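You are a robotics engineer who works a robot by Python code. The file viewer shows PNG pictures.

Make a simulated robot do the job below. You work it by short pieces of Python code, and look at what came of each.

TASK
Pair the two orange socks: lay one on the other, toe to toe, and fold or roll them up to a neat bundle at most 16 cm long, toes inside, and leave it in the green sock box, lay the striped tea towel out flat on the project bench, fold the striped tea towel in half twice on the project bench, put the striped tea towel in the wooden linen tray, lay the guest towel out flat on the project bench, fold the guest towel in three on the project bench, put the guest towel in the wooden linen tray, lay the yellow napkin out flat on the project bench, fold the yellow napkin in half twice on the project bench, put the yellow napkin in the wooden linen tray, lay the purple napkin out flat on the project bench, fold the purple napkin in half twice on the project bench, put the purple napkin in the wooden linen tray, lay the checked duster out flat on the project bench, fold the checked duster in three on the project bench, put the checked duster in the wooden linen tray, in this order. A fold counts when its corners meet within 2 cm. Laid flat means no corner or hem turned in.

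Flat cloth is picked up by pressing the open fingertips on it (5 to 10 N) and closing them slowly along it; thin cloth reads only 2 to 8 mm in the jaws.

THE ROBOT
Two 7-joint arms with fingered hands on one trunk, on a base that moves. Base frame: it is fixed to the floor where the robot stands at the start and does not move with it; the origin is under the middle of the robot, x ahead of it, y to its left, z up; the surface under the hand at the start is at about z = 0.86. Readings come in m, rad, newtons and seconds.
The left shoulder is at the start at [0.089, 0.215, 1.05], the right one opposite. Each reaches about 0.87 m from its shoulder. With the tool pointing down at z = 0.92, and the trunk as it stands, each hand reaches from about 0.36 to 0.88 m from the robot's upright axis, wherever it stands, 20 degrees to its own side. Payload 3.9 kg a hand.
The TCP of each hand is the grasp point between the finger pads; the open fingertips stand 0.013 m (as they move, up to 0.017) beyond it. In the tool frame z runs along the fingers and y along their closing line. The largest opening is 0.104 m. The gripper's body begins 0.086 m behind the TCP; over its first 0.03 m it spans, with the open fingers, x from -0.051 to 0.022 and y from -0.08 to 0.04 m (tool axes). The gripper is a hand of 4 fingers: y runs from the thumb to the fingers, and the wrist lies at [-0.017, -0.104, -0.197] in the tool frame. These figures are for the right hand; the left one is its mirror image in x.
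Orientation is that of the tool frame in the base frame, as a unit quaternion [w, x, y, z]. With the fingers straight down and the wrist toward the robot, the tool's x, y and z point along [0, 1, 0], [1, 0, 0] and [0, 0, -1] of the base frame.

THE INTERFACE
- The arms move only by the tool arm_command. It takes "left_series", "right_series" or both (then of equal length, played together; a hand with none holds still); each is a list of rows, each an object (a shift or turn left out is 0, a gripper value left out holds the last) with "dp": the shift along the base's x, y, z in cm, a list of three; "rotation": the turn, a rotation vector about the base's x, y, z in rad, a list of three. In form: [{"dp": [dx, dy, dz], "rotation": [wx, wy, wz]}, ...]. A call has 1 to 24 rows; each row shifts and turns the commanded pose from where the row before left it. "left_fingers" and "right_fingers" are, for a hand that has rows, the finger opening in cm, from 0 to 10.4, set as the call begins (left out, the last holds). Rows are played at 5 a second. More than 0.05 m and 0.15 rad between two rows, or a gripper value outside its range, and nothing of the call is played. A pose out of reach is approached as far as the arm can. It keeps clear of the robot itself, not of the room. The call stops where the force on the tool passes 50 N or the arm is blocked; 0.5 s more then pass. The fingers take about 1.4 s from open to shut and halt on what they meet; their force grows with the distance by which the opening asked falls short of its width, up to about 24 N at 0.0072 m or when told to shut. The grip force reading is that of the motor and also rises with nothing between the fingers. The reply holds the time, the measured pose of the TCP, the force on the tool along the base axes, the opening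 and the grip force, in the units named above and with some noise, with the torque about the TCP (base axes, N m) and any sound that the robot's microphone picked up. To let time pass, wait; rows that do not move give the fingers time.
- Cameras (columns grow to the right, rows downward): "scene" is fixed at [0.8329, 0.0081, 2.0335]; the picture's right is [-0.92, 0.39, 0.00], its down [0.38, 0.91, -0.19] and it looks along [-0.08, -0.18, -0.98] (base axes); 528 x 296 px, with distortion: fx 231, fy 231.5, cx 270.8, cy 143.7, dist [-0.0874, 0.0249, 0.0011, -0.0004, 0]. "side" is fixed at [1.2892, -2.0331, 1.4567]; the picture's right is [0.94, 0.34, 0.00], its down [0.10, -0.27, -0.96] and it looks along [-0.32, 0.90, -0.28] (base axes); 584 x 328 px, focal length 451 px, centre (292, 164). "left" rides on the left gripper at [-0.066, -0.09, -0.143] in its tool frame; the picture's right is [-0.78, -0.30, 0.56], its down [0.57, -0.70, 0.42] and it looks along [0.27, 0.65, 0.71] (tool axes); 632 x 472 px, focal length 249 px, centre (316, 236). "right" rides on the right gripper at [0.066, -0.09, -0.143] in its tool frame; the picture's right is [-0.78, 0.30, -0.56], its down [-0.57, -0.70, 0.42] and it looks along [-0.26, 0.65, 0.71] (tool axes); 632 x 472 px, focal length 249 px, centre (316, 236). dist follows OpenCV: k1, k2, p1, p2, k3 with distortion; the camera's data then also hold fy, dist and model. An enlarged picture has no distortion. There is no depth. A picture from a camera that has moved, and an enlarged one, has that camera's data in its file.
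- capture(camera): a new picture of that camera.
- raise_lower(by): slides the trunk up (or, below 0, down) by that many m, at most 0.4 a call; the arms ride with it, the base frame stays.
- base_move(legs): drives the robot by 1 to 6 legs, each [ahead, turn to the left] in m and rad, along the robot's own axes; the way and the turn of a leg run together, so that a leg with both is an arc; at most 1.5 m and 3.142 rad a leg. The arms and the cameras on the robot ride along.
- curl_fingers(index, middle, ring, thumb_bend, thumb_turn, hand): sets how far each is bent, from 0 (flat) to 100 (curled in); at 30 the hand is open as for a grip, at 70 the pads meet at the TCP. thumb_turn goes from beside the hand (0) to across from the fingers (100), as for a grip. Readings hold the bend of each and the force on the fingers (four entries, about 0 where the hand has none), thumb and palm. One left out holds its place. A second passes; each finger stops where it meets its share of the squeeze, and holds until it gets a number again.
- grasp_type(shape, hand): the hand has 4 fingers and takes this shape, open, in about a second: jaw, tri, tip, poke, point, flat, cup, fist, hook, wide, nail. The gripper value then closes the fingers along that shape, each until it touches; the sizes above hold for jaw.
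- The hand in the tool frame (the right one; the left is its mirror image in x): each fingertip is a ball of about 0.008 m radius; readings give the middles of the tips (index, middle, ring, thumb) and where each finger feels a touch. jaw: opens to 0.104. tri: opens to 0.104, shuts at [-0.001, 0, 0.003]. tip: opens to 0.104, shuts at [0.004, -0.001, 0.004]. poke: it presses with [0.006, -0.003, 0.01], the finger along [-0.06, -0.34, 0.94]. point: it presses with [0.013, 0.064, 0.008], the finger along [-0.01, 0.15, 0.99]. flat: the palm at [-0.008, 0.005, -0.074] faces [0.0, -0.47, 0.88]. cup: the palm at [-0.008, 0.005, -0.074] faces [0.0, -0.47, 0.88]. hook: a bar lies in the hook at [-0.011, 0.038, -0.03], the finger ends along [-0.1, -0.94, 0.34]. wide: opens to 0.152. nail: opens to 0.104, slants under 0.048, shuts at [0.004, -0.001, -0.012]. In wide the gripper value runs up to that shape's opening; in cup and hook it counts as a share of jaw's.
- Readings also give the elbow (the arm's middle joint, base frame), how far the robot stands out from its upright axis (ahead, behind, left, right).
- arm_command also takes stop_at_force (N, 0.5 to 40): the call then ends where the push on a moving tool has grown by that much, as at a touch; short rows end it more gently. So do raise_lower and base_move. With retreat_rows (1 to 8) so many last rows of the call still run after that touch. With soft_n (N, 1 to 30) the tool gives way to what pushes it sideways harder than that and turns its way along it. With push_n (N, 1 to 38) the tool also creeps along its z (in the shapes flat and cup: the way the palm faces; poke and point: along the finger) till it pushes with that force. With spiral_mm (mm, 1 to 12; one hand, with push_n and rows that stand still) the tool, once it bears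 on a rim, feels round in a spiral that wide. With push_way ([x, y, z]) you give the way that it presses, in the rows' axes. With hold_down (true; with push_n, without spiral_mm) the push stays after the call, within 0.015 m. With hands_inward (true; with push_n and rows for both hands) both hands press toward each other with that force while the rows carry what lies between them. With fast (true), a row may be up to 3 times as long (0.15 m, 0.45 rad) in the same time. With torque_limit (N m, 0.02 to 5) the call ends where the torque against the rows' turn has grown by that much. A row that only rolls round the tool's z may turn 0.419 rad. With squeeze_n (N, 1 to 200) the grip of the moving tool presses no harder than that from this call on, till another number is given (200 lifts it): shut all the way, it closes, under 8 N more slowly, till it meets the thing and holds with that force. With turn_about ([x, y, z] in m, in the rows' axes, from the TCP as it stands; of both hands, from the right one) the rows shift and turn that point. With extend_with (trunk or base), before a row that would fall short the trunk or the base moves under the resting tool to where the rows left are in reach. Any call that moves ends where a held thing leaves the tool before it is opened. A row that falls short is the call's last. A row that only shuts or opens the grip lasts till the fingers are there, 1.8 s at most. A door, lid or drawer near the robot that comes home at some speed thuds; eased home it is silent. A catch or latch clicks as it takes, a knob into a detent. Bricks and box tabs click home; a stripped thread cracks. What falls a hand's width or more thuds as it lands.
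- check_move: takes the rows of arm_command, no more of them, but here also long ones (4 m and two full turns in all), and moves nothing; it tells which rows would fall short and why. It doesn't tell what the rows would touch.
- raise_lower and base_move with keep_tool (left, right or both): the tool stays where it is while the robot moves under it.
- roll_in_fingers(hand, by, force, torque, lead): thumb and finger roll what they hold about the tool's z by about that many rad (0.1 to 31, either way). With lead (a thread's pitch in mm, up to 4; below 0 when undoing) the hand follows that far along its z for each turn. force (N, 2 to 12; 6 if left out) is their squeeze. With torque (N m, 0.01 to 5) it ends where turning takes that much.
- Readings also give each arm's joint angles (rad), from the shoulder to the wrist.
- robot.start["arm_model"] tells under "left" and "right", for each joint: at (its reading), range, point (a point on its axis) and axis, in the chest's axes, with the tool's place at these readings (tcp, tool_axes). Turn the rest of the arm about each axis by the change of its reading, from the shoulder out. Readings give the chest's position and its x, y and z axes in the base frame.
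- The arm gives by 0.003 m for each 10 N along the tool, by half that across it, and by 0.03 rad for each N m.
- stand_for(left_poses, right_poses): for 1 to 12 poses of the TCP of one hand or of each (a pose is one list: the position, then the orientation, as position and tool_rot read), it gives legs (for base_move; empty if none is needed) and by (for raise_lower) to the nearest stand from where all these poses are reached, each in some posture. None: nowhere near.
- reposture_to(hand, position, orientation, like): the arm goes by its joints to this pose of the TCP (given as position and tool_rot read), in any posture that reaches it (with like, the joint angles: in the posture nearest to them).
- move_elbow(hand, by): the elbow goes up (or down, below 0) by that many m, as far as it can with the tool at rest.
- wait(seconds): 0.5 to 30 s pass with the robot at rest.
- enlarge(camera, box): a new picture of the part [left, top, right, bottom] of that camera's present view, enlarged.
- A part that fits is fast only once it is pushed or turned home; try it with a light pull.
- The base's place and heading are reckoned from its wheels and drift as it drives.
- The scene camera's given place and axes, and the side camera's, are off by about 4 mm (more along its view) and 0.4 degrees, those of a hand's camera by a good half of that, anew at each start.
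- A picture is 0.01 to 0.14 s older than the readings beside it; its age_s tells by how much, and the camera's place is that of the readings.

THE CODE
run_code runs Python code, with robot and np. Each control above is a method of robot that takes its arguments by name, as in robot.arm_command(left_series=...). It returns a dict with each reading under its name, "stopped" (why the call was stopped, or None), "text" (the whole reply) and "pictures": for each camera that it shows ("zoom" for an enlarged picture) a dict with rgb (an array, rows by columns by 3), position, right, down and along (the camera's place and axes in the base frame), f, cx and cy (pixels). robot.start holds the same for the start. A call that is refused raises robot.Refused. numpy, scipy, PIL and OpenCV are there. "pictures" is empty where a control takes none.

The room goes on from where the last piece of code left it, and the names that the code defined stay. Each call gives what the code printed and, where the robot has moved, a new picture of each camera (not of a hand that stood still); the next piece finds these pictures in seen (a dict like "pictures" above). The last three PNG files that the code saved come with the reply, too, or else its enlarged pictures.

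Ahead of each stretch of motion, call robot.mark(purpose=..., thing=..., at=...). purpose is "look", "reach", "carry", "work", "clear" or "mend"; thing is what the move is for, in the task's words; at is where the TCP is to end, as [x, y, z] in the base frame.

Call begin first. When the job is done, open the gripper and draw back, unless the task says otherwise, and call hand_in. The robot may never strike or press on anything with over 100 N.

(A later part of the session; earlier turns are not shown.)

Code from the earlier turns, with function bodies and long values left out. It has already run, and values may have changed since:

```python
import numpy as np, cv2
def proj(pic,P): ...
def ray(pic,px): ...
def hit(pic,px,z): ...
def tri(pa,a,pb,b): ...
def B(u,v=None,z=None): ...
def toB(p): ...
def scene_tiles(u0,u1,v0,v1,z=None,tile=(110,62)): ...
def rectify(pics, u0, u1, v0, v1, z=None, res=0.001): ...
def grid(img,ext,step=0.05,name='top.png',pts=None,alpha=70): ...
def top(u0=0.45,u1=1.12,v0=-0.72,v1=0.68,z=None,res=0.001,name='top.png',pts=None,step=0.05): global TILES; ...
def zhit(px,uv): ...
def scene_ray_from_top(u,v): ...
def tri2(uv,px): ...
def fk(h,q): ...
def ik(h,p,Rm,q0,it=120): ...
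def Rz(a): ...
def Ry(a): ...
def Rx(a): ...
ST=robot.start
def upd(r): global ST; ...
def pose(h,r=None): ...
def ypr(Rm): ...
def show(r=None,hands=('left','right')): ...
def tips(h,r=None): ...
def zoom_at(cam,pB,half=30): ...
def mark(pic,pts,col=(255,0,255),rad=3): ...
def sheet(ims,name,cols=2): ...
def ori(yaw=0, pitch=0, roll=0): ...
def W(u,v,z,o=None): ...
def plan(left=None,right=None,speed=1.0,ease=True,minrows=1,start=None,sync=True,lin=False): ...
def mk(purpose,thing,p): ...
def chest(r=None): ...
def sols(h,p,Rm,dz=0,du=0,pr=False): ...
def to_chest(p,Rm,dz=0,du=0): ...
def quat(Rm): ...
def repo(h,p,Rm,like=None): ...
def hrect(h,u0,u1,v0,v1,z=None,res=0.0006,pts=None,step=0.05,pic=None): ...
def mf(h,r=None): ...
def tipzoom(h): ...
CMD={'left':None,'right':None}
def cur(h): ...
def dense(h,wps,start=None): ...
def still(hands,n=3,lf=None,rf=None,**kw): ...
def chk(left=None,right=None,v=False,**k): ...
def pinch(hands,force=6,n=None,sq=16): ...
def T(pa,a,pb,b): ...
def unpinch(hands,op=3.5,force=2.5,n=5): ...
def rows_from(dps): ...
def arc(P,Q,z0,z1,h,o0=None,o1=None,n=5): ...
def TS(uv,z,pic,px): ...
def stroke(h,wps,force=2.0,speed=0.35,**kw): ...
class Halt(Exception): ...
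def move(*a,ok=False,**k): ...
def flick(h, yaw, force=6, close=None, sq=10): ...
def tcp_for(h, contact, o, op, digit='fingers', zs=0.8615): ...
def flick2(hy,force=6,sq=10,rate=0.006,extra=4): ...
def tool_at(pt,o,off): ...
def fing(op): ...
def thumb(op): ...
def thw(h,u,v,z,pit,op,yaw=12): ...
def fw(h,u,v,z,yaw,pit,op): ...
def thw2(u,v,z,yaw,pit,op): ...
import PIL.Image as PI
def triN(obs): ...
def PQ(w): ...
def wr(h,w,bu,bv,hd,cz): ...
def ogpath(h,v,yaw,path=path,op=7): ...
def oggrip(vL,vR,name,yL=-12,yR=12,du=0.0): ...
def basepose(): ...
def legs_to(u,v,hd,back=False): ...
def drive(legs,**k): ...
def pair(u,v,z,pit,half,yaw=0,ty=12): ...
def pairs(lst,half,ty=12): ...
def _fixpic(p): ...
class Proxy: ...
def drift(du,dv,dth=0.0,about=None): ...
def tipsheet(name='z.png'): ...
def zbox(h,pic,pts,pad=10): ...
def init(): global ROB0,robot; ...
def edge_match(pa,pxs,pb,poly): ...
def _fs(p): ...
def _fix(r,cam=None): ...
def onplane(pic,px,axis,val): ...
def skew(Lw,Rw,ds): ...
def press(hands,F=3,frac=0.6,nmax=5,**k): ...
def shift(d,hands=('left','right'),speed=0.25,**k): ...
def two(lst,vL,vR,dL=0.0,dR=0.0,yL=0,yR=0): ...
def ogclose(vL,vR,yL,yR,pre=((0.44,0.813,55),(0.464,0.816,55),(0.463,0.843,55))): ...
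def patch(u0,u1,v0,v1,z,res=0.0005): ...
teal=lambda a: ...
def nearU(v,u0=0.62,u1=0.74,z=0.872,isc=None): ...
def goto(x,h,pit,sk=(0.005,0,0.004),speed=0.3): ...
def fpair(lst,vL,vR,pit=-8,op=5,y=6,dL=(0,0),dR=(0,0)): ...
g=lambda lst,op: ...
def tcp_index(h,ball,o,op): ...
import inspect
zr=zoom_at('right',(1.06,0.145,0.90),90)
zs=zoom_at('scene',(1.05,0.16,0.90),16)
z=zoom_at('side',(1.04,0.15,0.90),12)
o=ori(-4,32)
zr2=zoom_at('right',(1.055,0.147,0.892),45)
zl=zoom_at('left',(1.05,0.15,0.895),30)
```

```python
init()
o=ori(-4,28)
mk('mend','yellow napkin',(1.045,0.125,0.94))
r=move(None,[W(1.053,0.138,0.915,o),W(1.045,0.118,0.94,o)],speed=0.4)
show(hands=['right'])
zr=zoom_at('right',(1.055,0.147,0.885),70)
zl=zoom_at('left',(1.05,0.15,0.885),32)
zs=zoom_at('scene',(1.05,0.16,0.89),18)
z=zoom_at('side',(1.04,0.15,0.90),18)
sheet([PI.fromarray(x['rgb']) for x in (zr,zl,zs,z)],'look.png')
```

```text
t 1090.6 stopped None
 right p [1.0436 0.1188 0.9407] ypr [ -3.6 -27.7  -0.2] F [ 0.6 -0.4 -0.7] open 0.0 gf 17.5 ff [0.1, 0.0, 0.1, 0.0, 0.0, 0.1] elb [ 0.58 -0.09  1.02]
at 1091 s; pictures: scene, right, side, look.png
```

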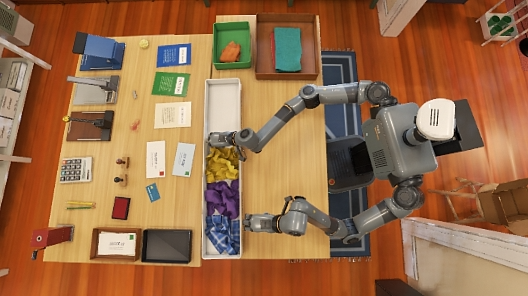

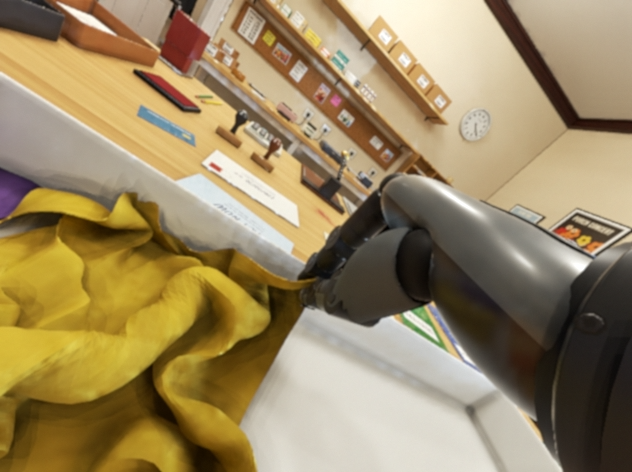

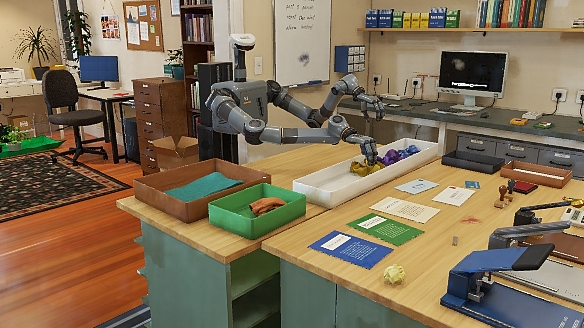

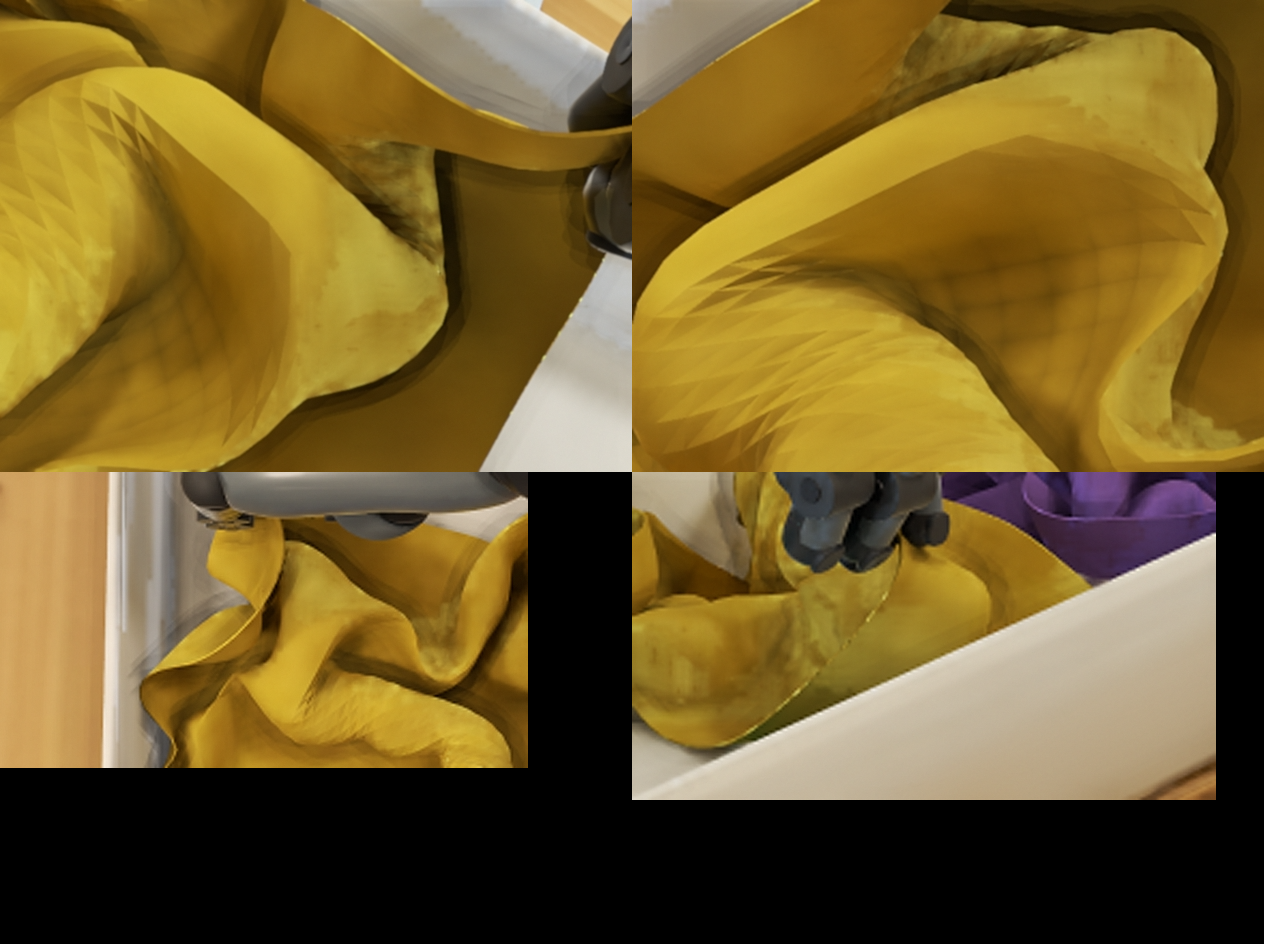

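```python
init()
mk('carry','yellow napkin',(0.94,0.15,1.13))
Rw=[W(1.02,0.125,1.01,ori(0,25)),W(0.94,0.15,1.13,ori(8,25))]
chk(None,Rw)
r=move(None,Rw,speed=0.6)
show(hands=['right'])
z=zoom_at('side',(0.97,0.18,1.0),65)
zl=zoom_at('left',(0.97,0.18,0.98),170)
sheet([PI.fromarray(x['rgb']) for x in (z,zl)],'look.png')
```

```text
t 1092.9 stopped None
 right p [0.9389 0.1505 1.1297] ypr [  8.5 -24.8  -0.3] F [-0.9  0.2 -0.7] open 0.0 gf 17.7 ff [0.0, 0.0, 0.1, 0.0, 0.1, 0.0] elb [ 0.59 -0.13  1.08]
at 1094 s; pictures: scene, right, side, look.png
```

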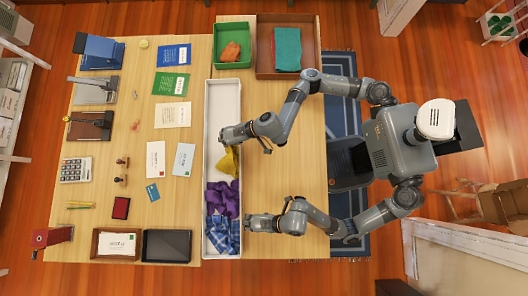

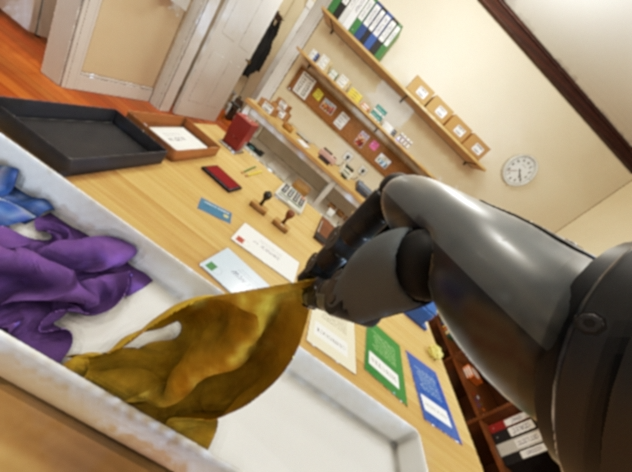

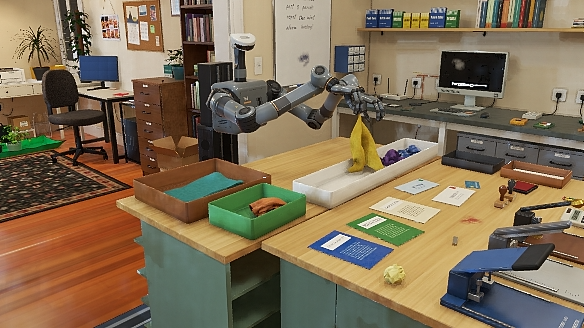

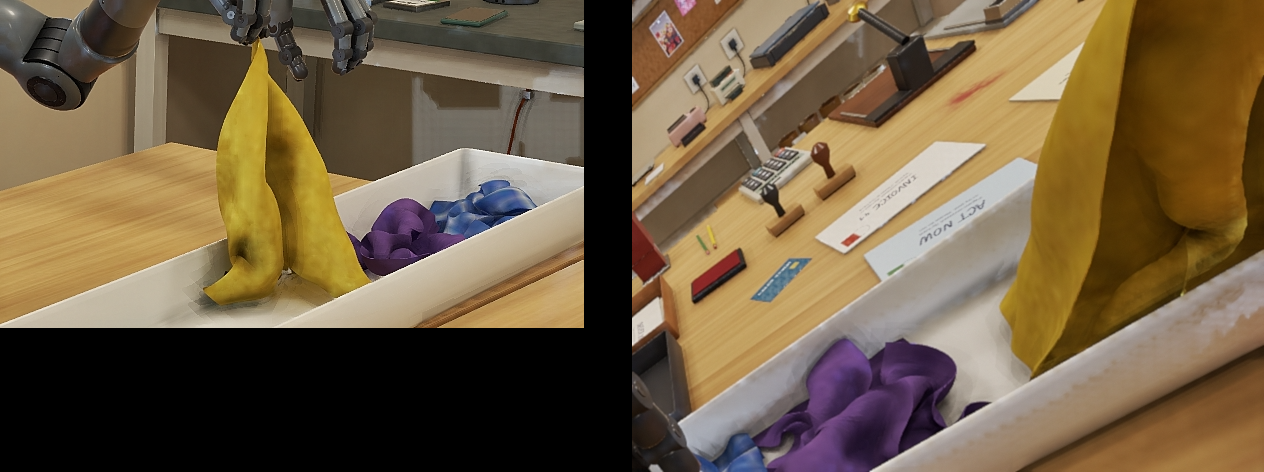

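```python
init()
print(proj(z,B(0.92,0.14,0.915))[0])
z2=zoom_at('side',(0.95,0.18,0.90),32)
zr=zoom_at('right',(0.94,0.2,0.90),110)
zs=zoom_at('scene',(0.96,0.22,0.89),26)
sheet([PI.fromarray(x['rgb']) for x in (z2,zr,zs)],'look.png')
print(onplane(z,(205,290),0,0.925))
```

```text
[219.57243462 254.14683017]
[0.925 0.111 0.887]
at 1094 s; pictures: look.png
```

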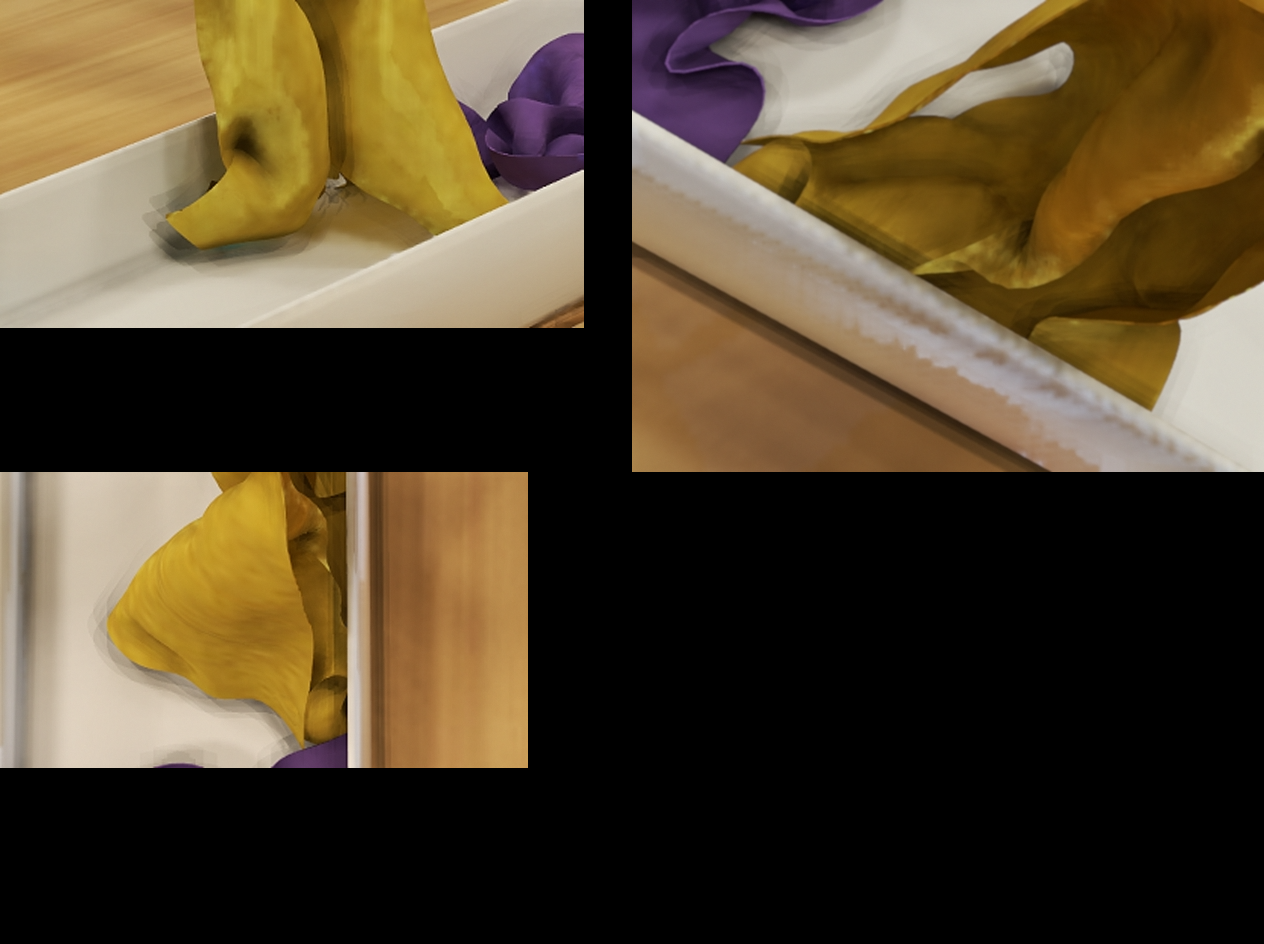

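```python
init()
mk('carry','yellow napkin',(0.94,0.15,1.28))
r=robot.raise_lower(by=0.15); upd(r); CMD['left']=None; CMD['right']=None
show()
z=zoom_at('side',(0.95,0.18,1.08),85)
zl=zoom_at('left',(0.95,0.18,1.05),200)
sheet([PI.fromarray(x['rgb']) for x in (z,zl)],'look.png')
```

```text
t 1096.0 stopped None
 left  p [0.8318 0.4428 1.1871] ypr [  4.5 -15.9  -0.7] F [-0.4 -0.6  0. ] open 0.033 gf 0.0 ff [0.0, 0.0, 0.1, 0.1, 0.0, 0.1] elb [0.41 0.52 1.12]
 right p [0.9386 0.1514 1.2797] ypr [  8.4 -24.6  -0.3] F [-0.4 -0.5  0.9] open 0.0 gf 17.8 ff [0.0, 0.0, 0.0, 0.1, 0.1, 0.1] elb [ 0.59 -0.13  1.23]
at 1097 s; pictures: scene, right, left, side, look.png
```

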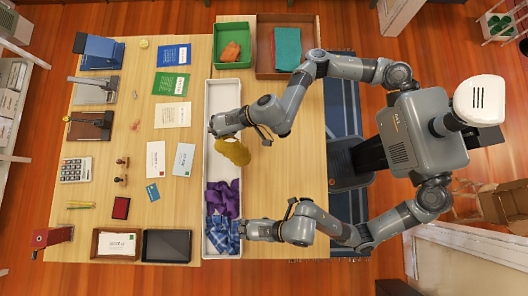

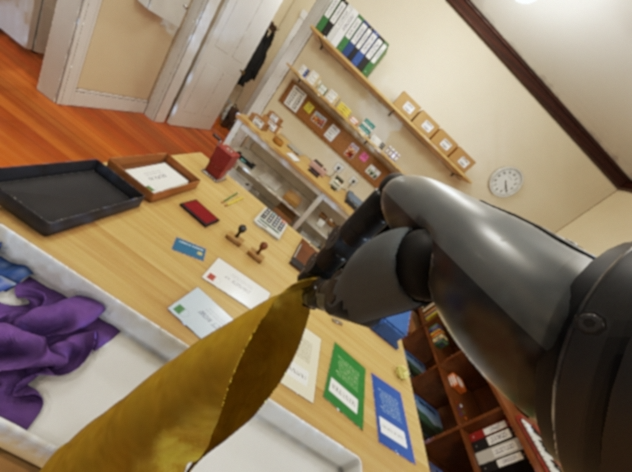

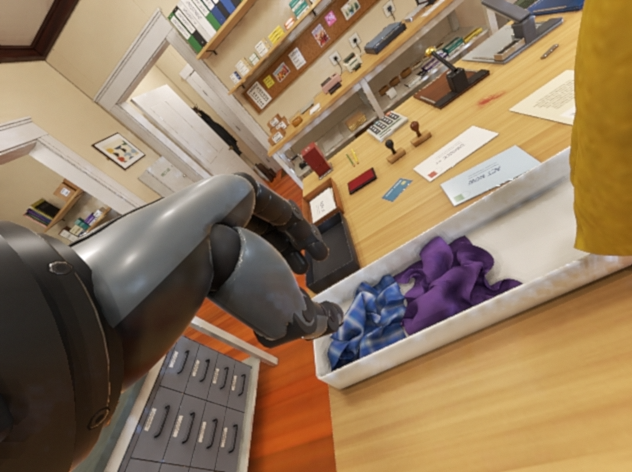

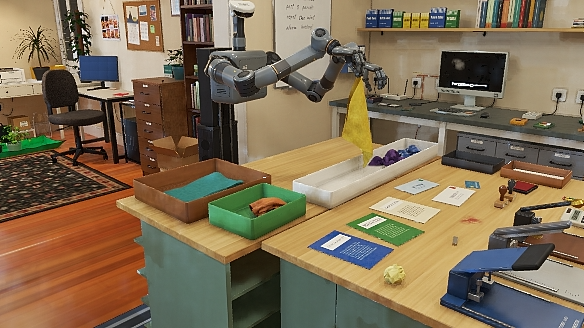

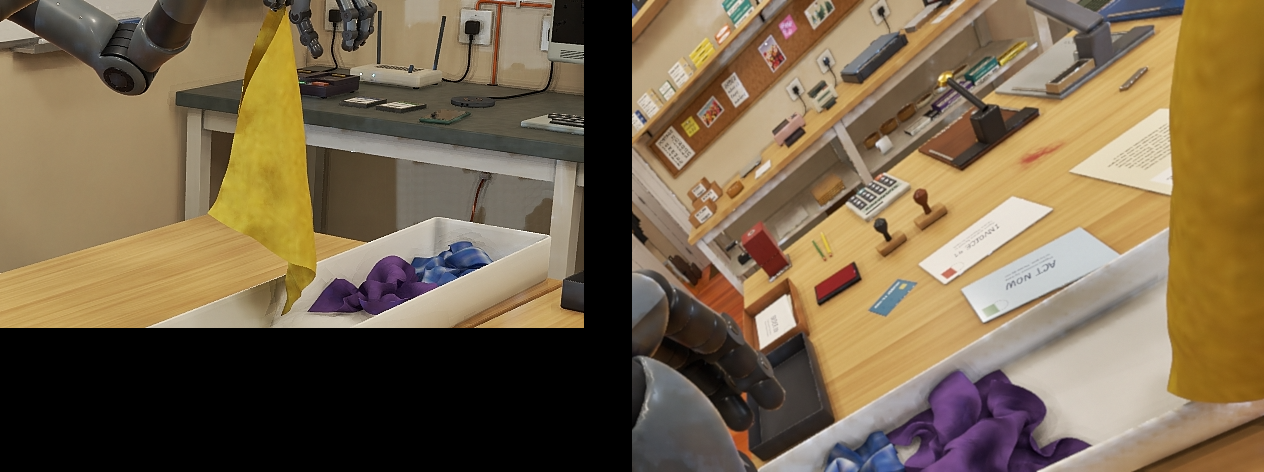

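```python
init()
print(basepose())
Rw=[W(0.93,0.14,1.37,ori(11,25)),W(0.86,0.12,1.37,ori(11,25))]
Lw=[W(0.82,0.43,1.16,ori(-5,18)),W(0.80,0.42,1.13,ori(-15,20))]
chk(Lw,Rw)
print(legs_to(0.095,0.15,0,back=True))
```

```text
(np.float64(0.17766981873436832), np.float64(0.1344079159364045), np.float64(11.176252538357371))
[[0.0, -0.38147928170513773], [-0.08412735592552249, 0.0], [0.0, 0.18641687687642772]]
at 1100 s; pictures: scene, side
```

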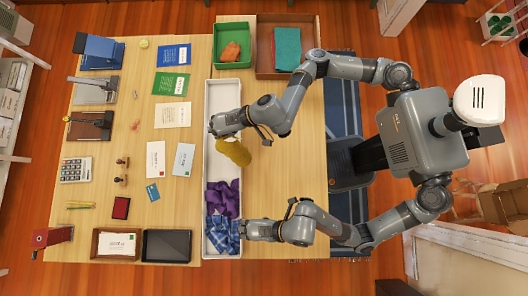

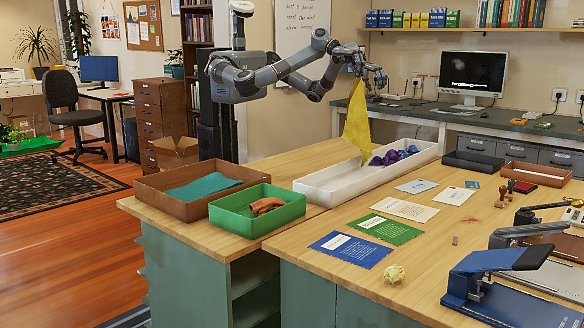

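```python
init()
mk('carry','yellow napkin',(0.76,0.0,1.37))
Rw=[W(0.93,0.145,1.365,ori(11,25)),W(0.86,0.14,1.37,ori(11,25))]
Lw=[W(0.81,0.43,1.16,ori(0,18)),W(0.76,0.41,1.13,ori(-12,20))]
r=move(Lw,Rw,speed=0.6)
r=drive([[-0.083,-0.195]])
show()
z=zoom_at('side',(0.76,0.02,1.15),95)
zl=robot.capture(camera='left')['pictures']['left']
zs=zoom_at('scene',(0.76,0.02,1.1),40)
zr=robot.capture(camera='right')['pictures']['right']
sheet([PI.fromarray(x['rgb']) for x in (z,zl,zs,zr)],'look.png')
```

```text
base [0.096 0.131 0.004] None
t 1104.8 stopped None
 left  p [0.7205 0.2838 1.1306] ypr [-23.2 -19.9   0. ] F [-0.   0.9  0.8] open 0.033 gf 0.1 ff [0.0, 0.1, 0.0, 0.1, 0.0, 0.0] elb [0.33 0.49 1.06]
 right p [ 7.6930e-01 -7.0000e-04  1.3696e+00] ypr [ -0.5 -25.   -0. ] F [ 0.9 -1.1 -0.1] open 0.0 gf 17.7 ff [0.0, 0.0, 0.1, 0.0, 0.1, 0.0] elb [ 0.44 -0.24  1.27]
at 1106 s; pictures: scene, right, left, side, look.png
```

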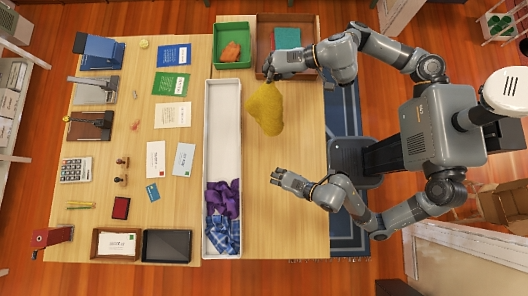

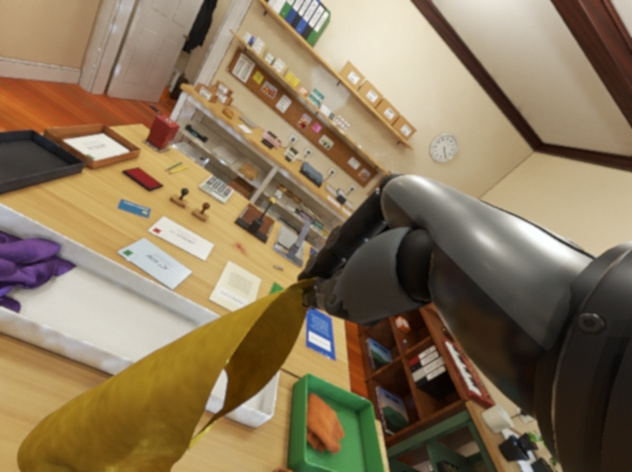

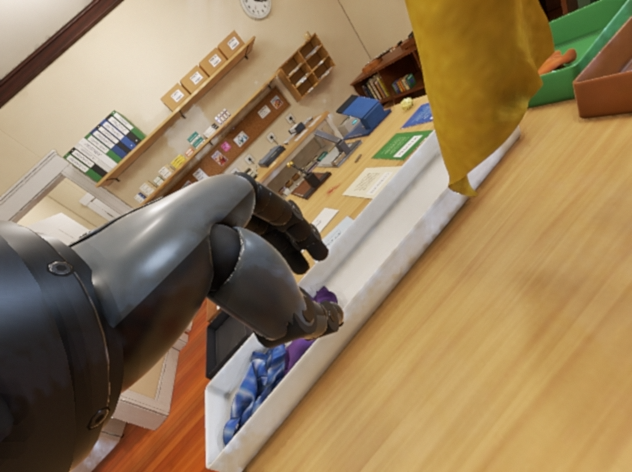

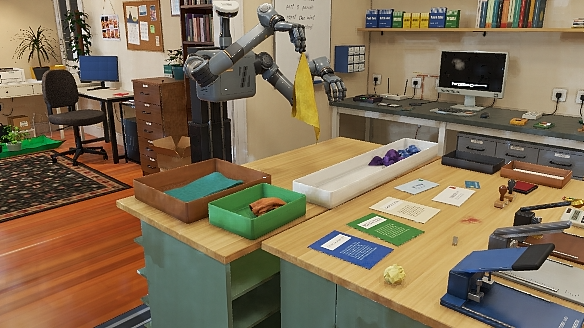

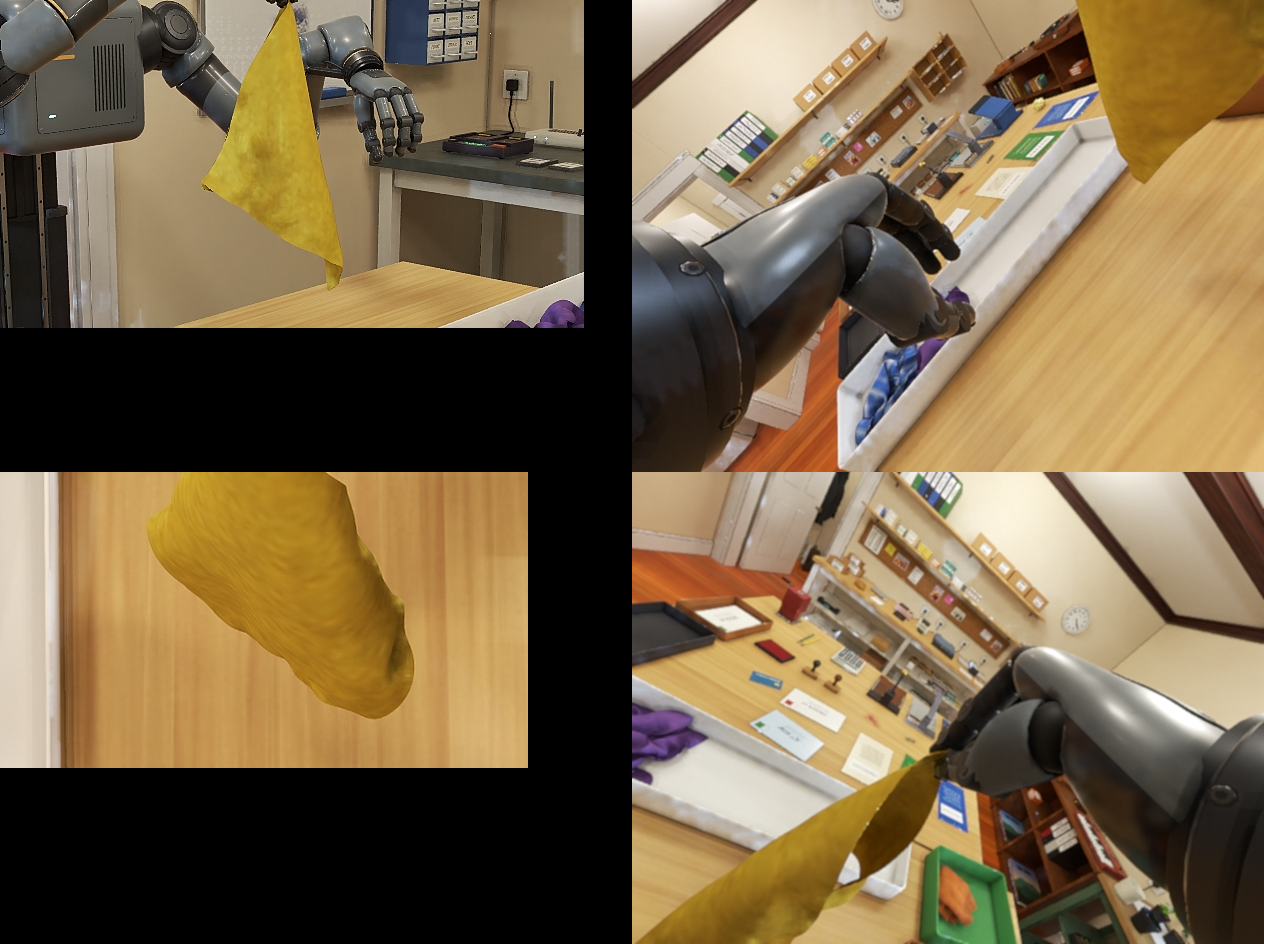

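```python
init()
import time
time.sleep(3.0)
z=zoom_at('side',(0.76,0.0,1.15),62)
z2=zoom_at('side',(0.72,-0.02,1.10),22)
zl=zoom_at('left',(0.74,0.0,1.08),130)
zs=zoom_at('scene',(0.75,0.0,1.12),45)
zr=zoom_at('right',(0.76,0.0,1.15),130)
sheet([PI.fromarray(x['rgb']) for x in (z,z2,zl,zr,zs)],'look.png')
```

```text
at 1110 s; pictures: look.png
```

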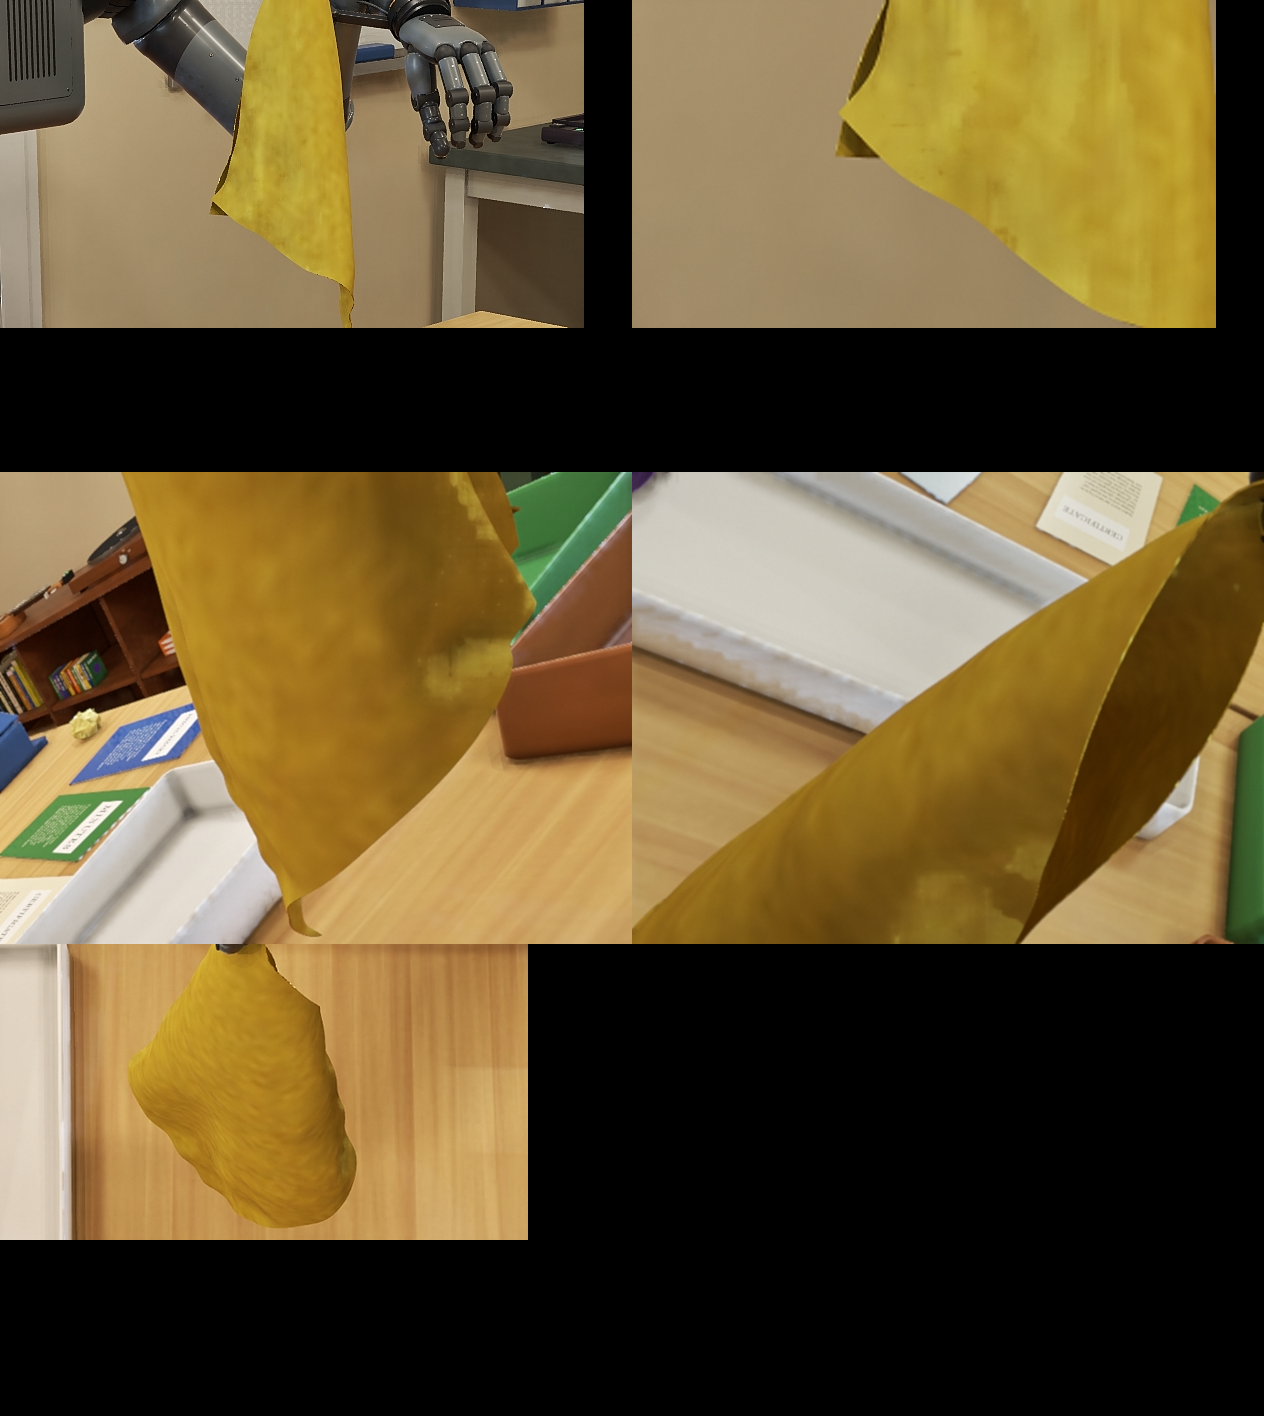

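```python
init()
print('A',T(z2,(204,157),zl,(535,135)))
print('B',T(z2,(208,113),zl,(520,37)),T(z2,(208,113),zs,(320,61)),T(z2,(204,157),zs,(320,61)))
time.sleep(3.0)
z2=zoom_at('side',(0.70,-0.02,1.10),22)
zl=zoom_at('left',(0.70,-0.02,1.12),70)
zs=zoom_at('scene',(0.72,-0.02,1.12),35)
zr=zoom_at('right',(0.72,-0.02,1.12),110)
sheet([PI.fromarray(x['rgb']) for x in (z2,zl,zs,zr)],'look.png')
```

```text
A (array([ 0.698, -0.027,  1.099]), np.float64(0.0206))
B (array([ 0.715, -0.05 ,  1.12 ]), np.float64(0.0093)) (array([ 0.715, -0.064,  1.126]), np.float64(0.0112)) (array([ 0.716, -0.068,  1.114]), np.float64(0.0142))
at 1112 s; pictures: look.png
```

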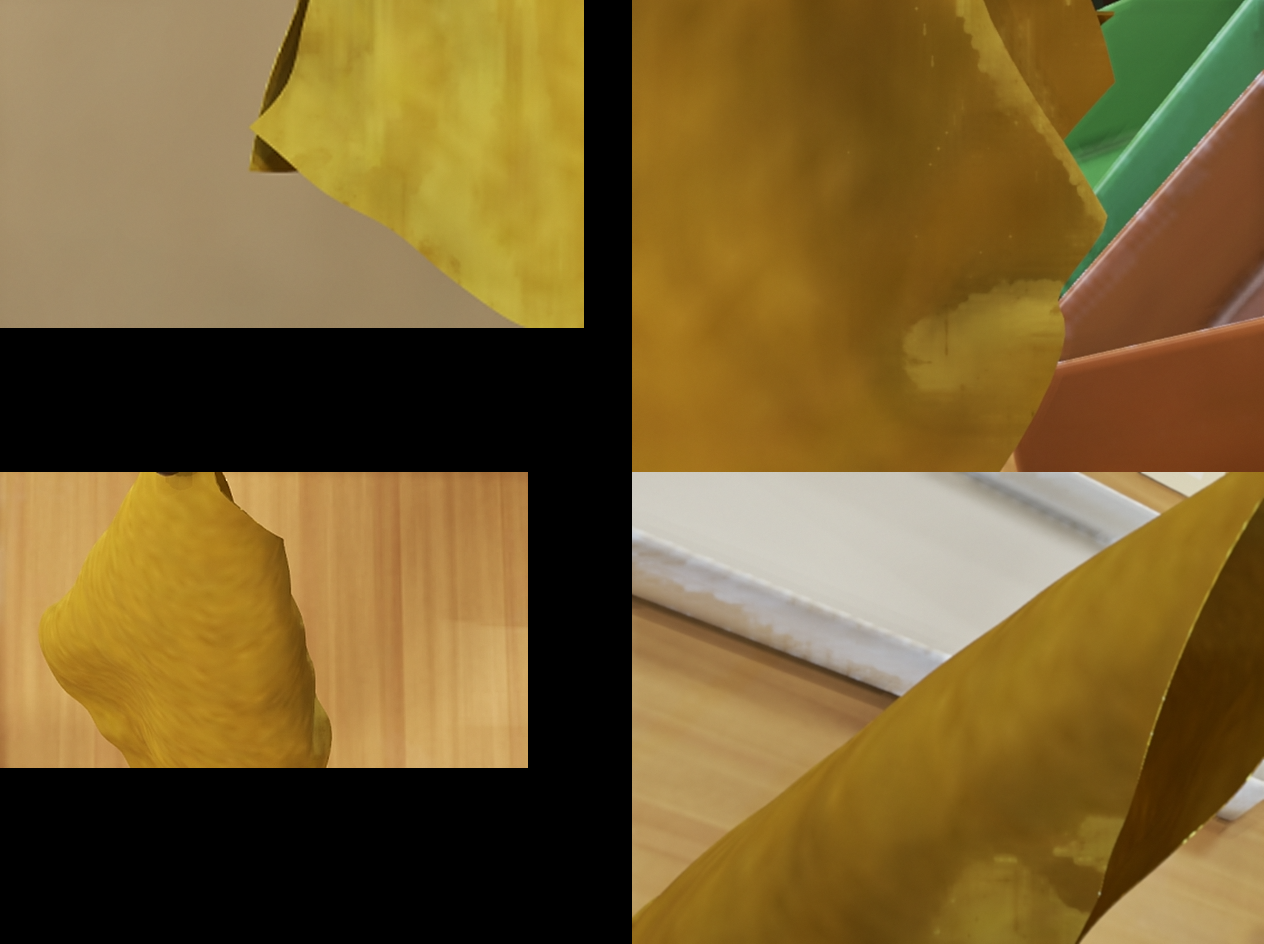

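```python
init()
print('A',T(z2,(249,171),zl,(475,215)))
print('B',T(z2,(250,127),zl,(483,82)),T(z2,(250,127),zs,(284,67)),T(zl,(483,82),zs,(284,67)))
print('A up-edge',edge_match(zl,[(440,155),(400,90),(355,10)],z2,[(249,171),(258,115),(275,60),(297,0)]))
print('A low-edge',edge_match(zl,[(455,250),(430,300),(432,340)],z2,[(249,171),(275,172),(298,172)]))
print('B up-edge',edge_match(zl,[(475,50),(462,5)],z2,[(250,127),(285,85),(303,30),(308,0)]))
print('B low-edge',edge_match(zl,[(460,108),(435,135)],z2,[(250,127),(300,175),(340,203),(400,232)]))
print(pose('right')[0], tips('right'))
```

```text
A (array([ 0.699, -0.03 ,  1.1  ]), np.float64(0.014))
B (array([ 0.703, -0.038,  1.117]), np.float64(0.0069)) (array([ 0.716, -0.065,  1.126]), np.float64(0.013)) (array([ 0.715, -0.076,  1.103]), np.float64(0.0139))
A up-edge [[ 0.712 -0.046  1.105]
 [ 0.727 -0.065  1.111]
 [ 0.746 -0.087  1.12 ]]
A low-edge [[ 6.990e-01 -1.300e-02  1.100e+00]
 [ 6.970e-01 -6.000e-03  1.097e+00]
 [ 6.920e-01  1.000e-03  1.095e+00]]
B up-edge [[ 0.698 -0.021  1.128]
 [ 0.715 -0.055  1.123]]
B low-edge [[ 0.709 -0.038  1.112]
 [ 0.713 -0.036  1.109]]
[ 7.69347432e-01 -6.94718980e-04  1.36960000e+00] [[ 0.77423143  0.00656257  1.36754371]
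 [ 0.7729598  -0.01132782  1.36592603]
 [ 0.76921573 -0.02999488  1.36911707]
 [ 0.76482723 -0.00235844  1.36341374]]
at 1112 s; pictures: none, as the robot has not moved
```

```python
init()
tipsheet('tips.png')
print(ST.keys() if isinstance(ST,dict) else type(ST))
```

```text
dict_keys(['stopped', 'text', 'time', 'left_position', 'left_tool_rot', 'left_ft_force', 'left_wrist_torque', 'left_opening', 'left_gripper_force', 'left_shape', 'left_bend', 'left_finger forces', 'left_fingertips', 'left_joint angles', 'left_elbow', 'right_position', 'right_tool_rot', 'right_ft_force', 'right_wrist_torque', 'right_opening', 'right_gripper_force', 'right_shape', 'right_bend', 'right_finger forces', 'right_fingertips', 'right_joint angles', 'right_elbow', 'trunk travel left (down, up)', 'robot x, y, heading', 'stands out', 'chest position', 'chest axes', 'pictures'])
at 1112 s; pictures: tips.png
```

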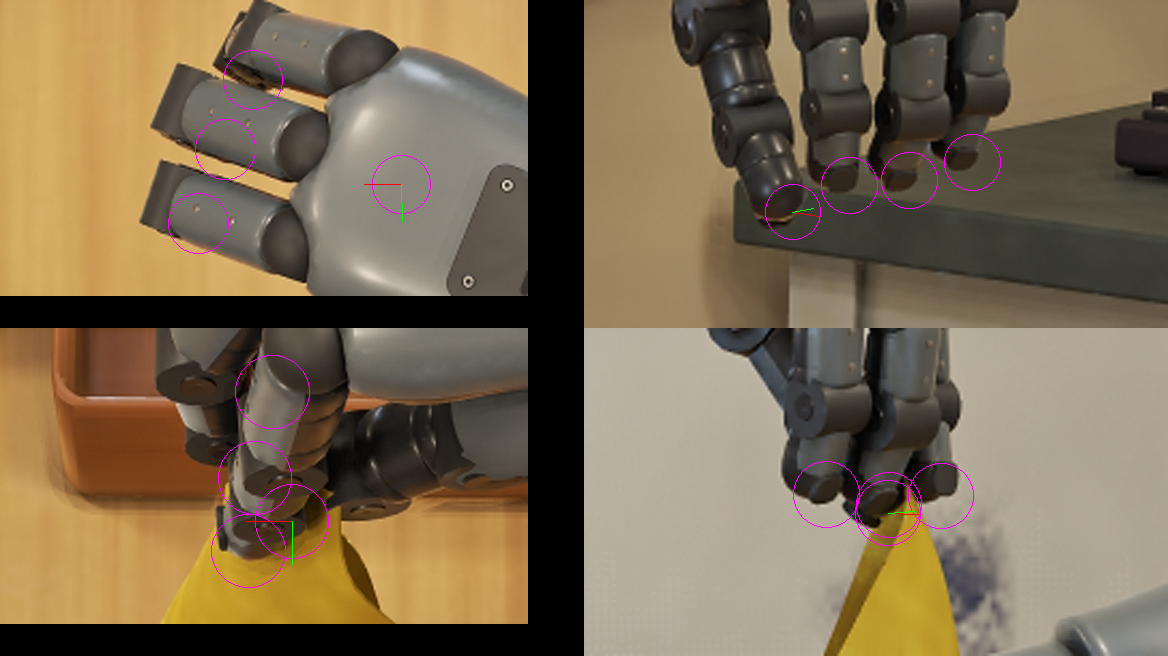

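```python
init()
drift(0,-0.0045)
time.sleep(2.0)
z2=zoom_at('side',(0.70,-0.025,1.10),16)
zl=zoom_at('left',(0.70,-0.025,1.11),60)
zs=zoom_at('scene',(0.71,-0.04,1.11),22)
zr=zoom_at('right',(0.70,-0.03,1.10),70)
sheet([PI.fromarray(x['rgb']) for x in (z2,zl,zs,zr)],'look.png')
```

```text
at 1112 s; pictures: look.png
```

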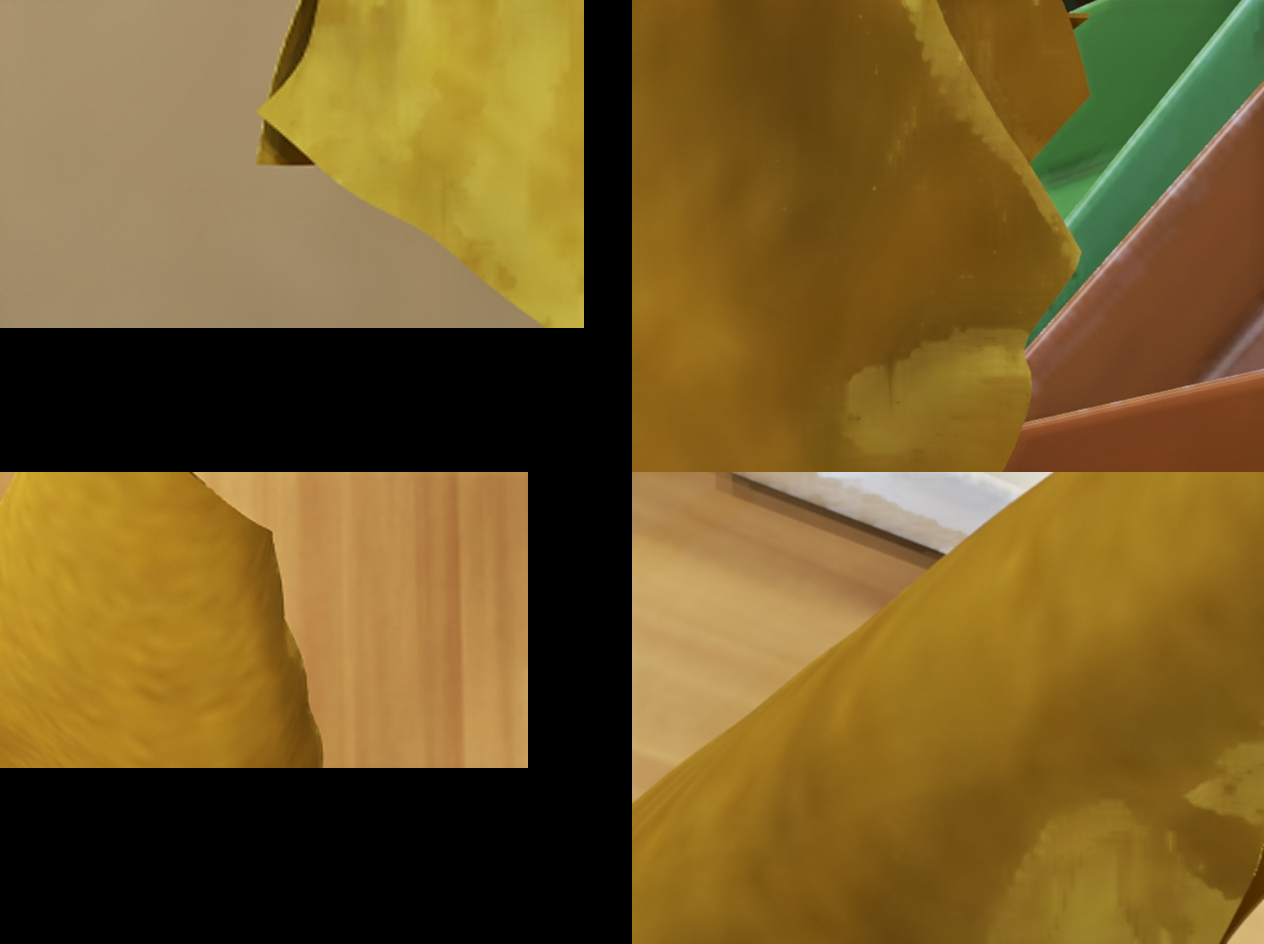

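```python
init()
for nm,a in (('A',(257,163)),('B',(257,110))):
    print(nm,'side',[tuple(onplane(z2,a,1,v)) for v in (-0.08,-0.05,-0.02,0.01)])
for nm,a in (('A',(448,255)),('B',(457,93))):
    print(nm,'left',[tuple(onplane(zl,a,1,v)) for v in (-0.08,-0.05,-0.02,0.01)])
print('scene',[tuple(onplane(zs,(273,59),2,v)) for v in (1.10,1.12,1.14)])
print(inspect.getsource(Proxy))
```

```text
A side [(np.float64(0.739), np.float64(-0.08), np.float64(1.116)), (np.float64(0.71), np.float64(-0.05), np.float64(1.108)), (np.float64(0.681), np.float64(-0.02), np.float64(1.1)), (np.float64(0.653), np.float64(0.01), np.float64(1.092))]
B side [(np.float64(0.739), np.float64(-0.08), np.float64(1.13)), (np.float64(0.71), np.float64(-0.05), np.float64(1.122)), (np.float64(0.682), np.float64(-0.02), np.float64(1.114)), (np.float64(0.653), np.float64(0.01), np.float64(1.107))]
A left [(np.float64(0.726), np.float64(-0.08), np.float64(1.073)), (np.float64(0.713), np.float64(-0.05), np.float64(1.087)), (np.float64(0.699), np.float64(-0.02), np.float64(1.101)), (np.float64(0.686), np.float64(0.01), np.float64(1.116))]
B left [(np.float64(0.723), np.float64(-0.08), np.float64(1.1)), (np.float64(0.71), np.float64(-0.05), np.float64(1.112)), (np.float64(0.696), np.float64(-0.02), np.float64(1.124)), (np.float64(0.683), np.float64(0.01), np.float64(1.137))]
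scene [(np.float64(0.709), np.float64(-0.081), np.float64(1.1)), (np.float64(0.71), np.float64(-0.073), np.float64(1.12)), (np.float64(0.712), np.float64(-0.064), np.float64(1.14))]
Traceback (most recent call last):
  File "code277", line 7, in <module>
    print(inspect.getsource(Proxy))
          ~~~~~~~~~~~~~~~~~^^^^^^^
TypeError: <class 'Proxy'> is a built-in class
at 1112 s; pictures: none, as the robot has not moved
```

```python
init()
print(np.round(ST['right_joint angles'],2),np.round(ST['left_joint angles'],2), toB(ST['chest position']))
for j in robot.start['arm_model']['right']['joints'] if 'joints' in robot.start['arm_model']['right'] else robot.start['arm_model']['right']: print(j)
for yaw,pit,rol in ((-60,15,0),(-80,15,0),(-100,15,0),(-100,15,20),(-120,10,25),(-90,5,10)):
    print(yaw,pit,rol); chk(None,[W(0.74,-0.03,1.32,ori(yaw/2,pit,rol/2)),W(0.72,-0.06,1.31,ori(yaw,pit,rol))])
```

```text
[ 1.27  0.83 -0.58  1.83  0.64 -1.58  0.9 ] [ 0.46  0.57 -0.23  2.1   0.57 -1.3   0.28] [0.0980397 0.1227578 1.2714   ]
at
range
point
axis
slides
tcp
tool_axes
-60 15 0
-80 15 0
-100 15 0
-100 15 20
-120 10 25
-90 5 10
at 1112 s; pictures: scene, side
```

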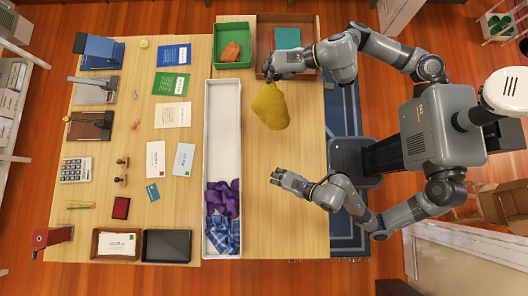

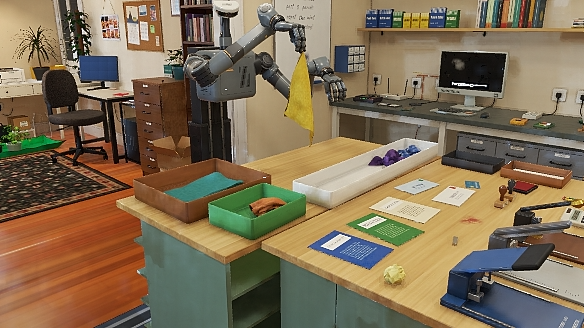

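```python
init()
am=robot.start['arm_model']
print(np.round(am['right']['range'],2).tolist()); print(np.round(am['left']['range'],2).tolist())
Rw=[W(0.775,0.0,1.34,ori(-55,20,4)),W(0.78,0.01,1.32,ori(-112,18,8))]
Lw=[W(0.68,0.23,1.09,ori(20,12,-40)),W(0.67,0.165,1.04,ori(58,0,-80))]
chk(Lw,Rw,v=True)
chk(Lw+[W(0.76,0.085,1.05,ori(62,0,-80))],Rw+[Rw[-1]],v=True)
```

```text
[[-1.15, 2.97], [-0.4, 2.57], [-2.57, 2.57], [0.03, 2.51], [-2.86, 2.86], [-2.01, 2.01], [-3.0, 3.0]]
[[-1.15, 2.97], [-0.4, 2.57], [-2.57, 2.57], [0.03, 2.51], [-2.86, 2.86], [-2.01, 2.01], [-3.0, 3.0]]
15 rows: right hand would fall short: row 13, 14 (row 13: joint 6 at its end (1 is at the shoulder); short by 0.003 m and 0.14 rad; no clear posture reaches the last pose from here; it does with the base 0.1 m ahead and 0.0 to the left and the trunk moved by 0.15; it does with the tool turned by [0.017, -0.489, 0.157] rad about the base axes; with extend_with the robot looks for a place from which the rows are in reach)
17 rows: right hand would fall short: row 12, 13, 14 (row 12: joint 6 at its end (1 is at the shoulder); short by 0.002 m and 0.087 rad; no clear posture reaches the last pose from here; it does with the base 0.1 m ahead and 0.0 to the left and the trunk moved by 0.15; it does with the tool turned by [0.017, -0.489, 0.157] rad about the base axes; with extend_with the robot looks for a place from which the rows are in reach)
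at 1112 s; pictures: scene, side
```

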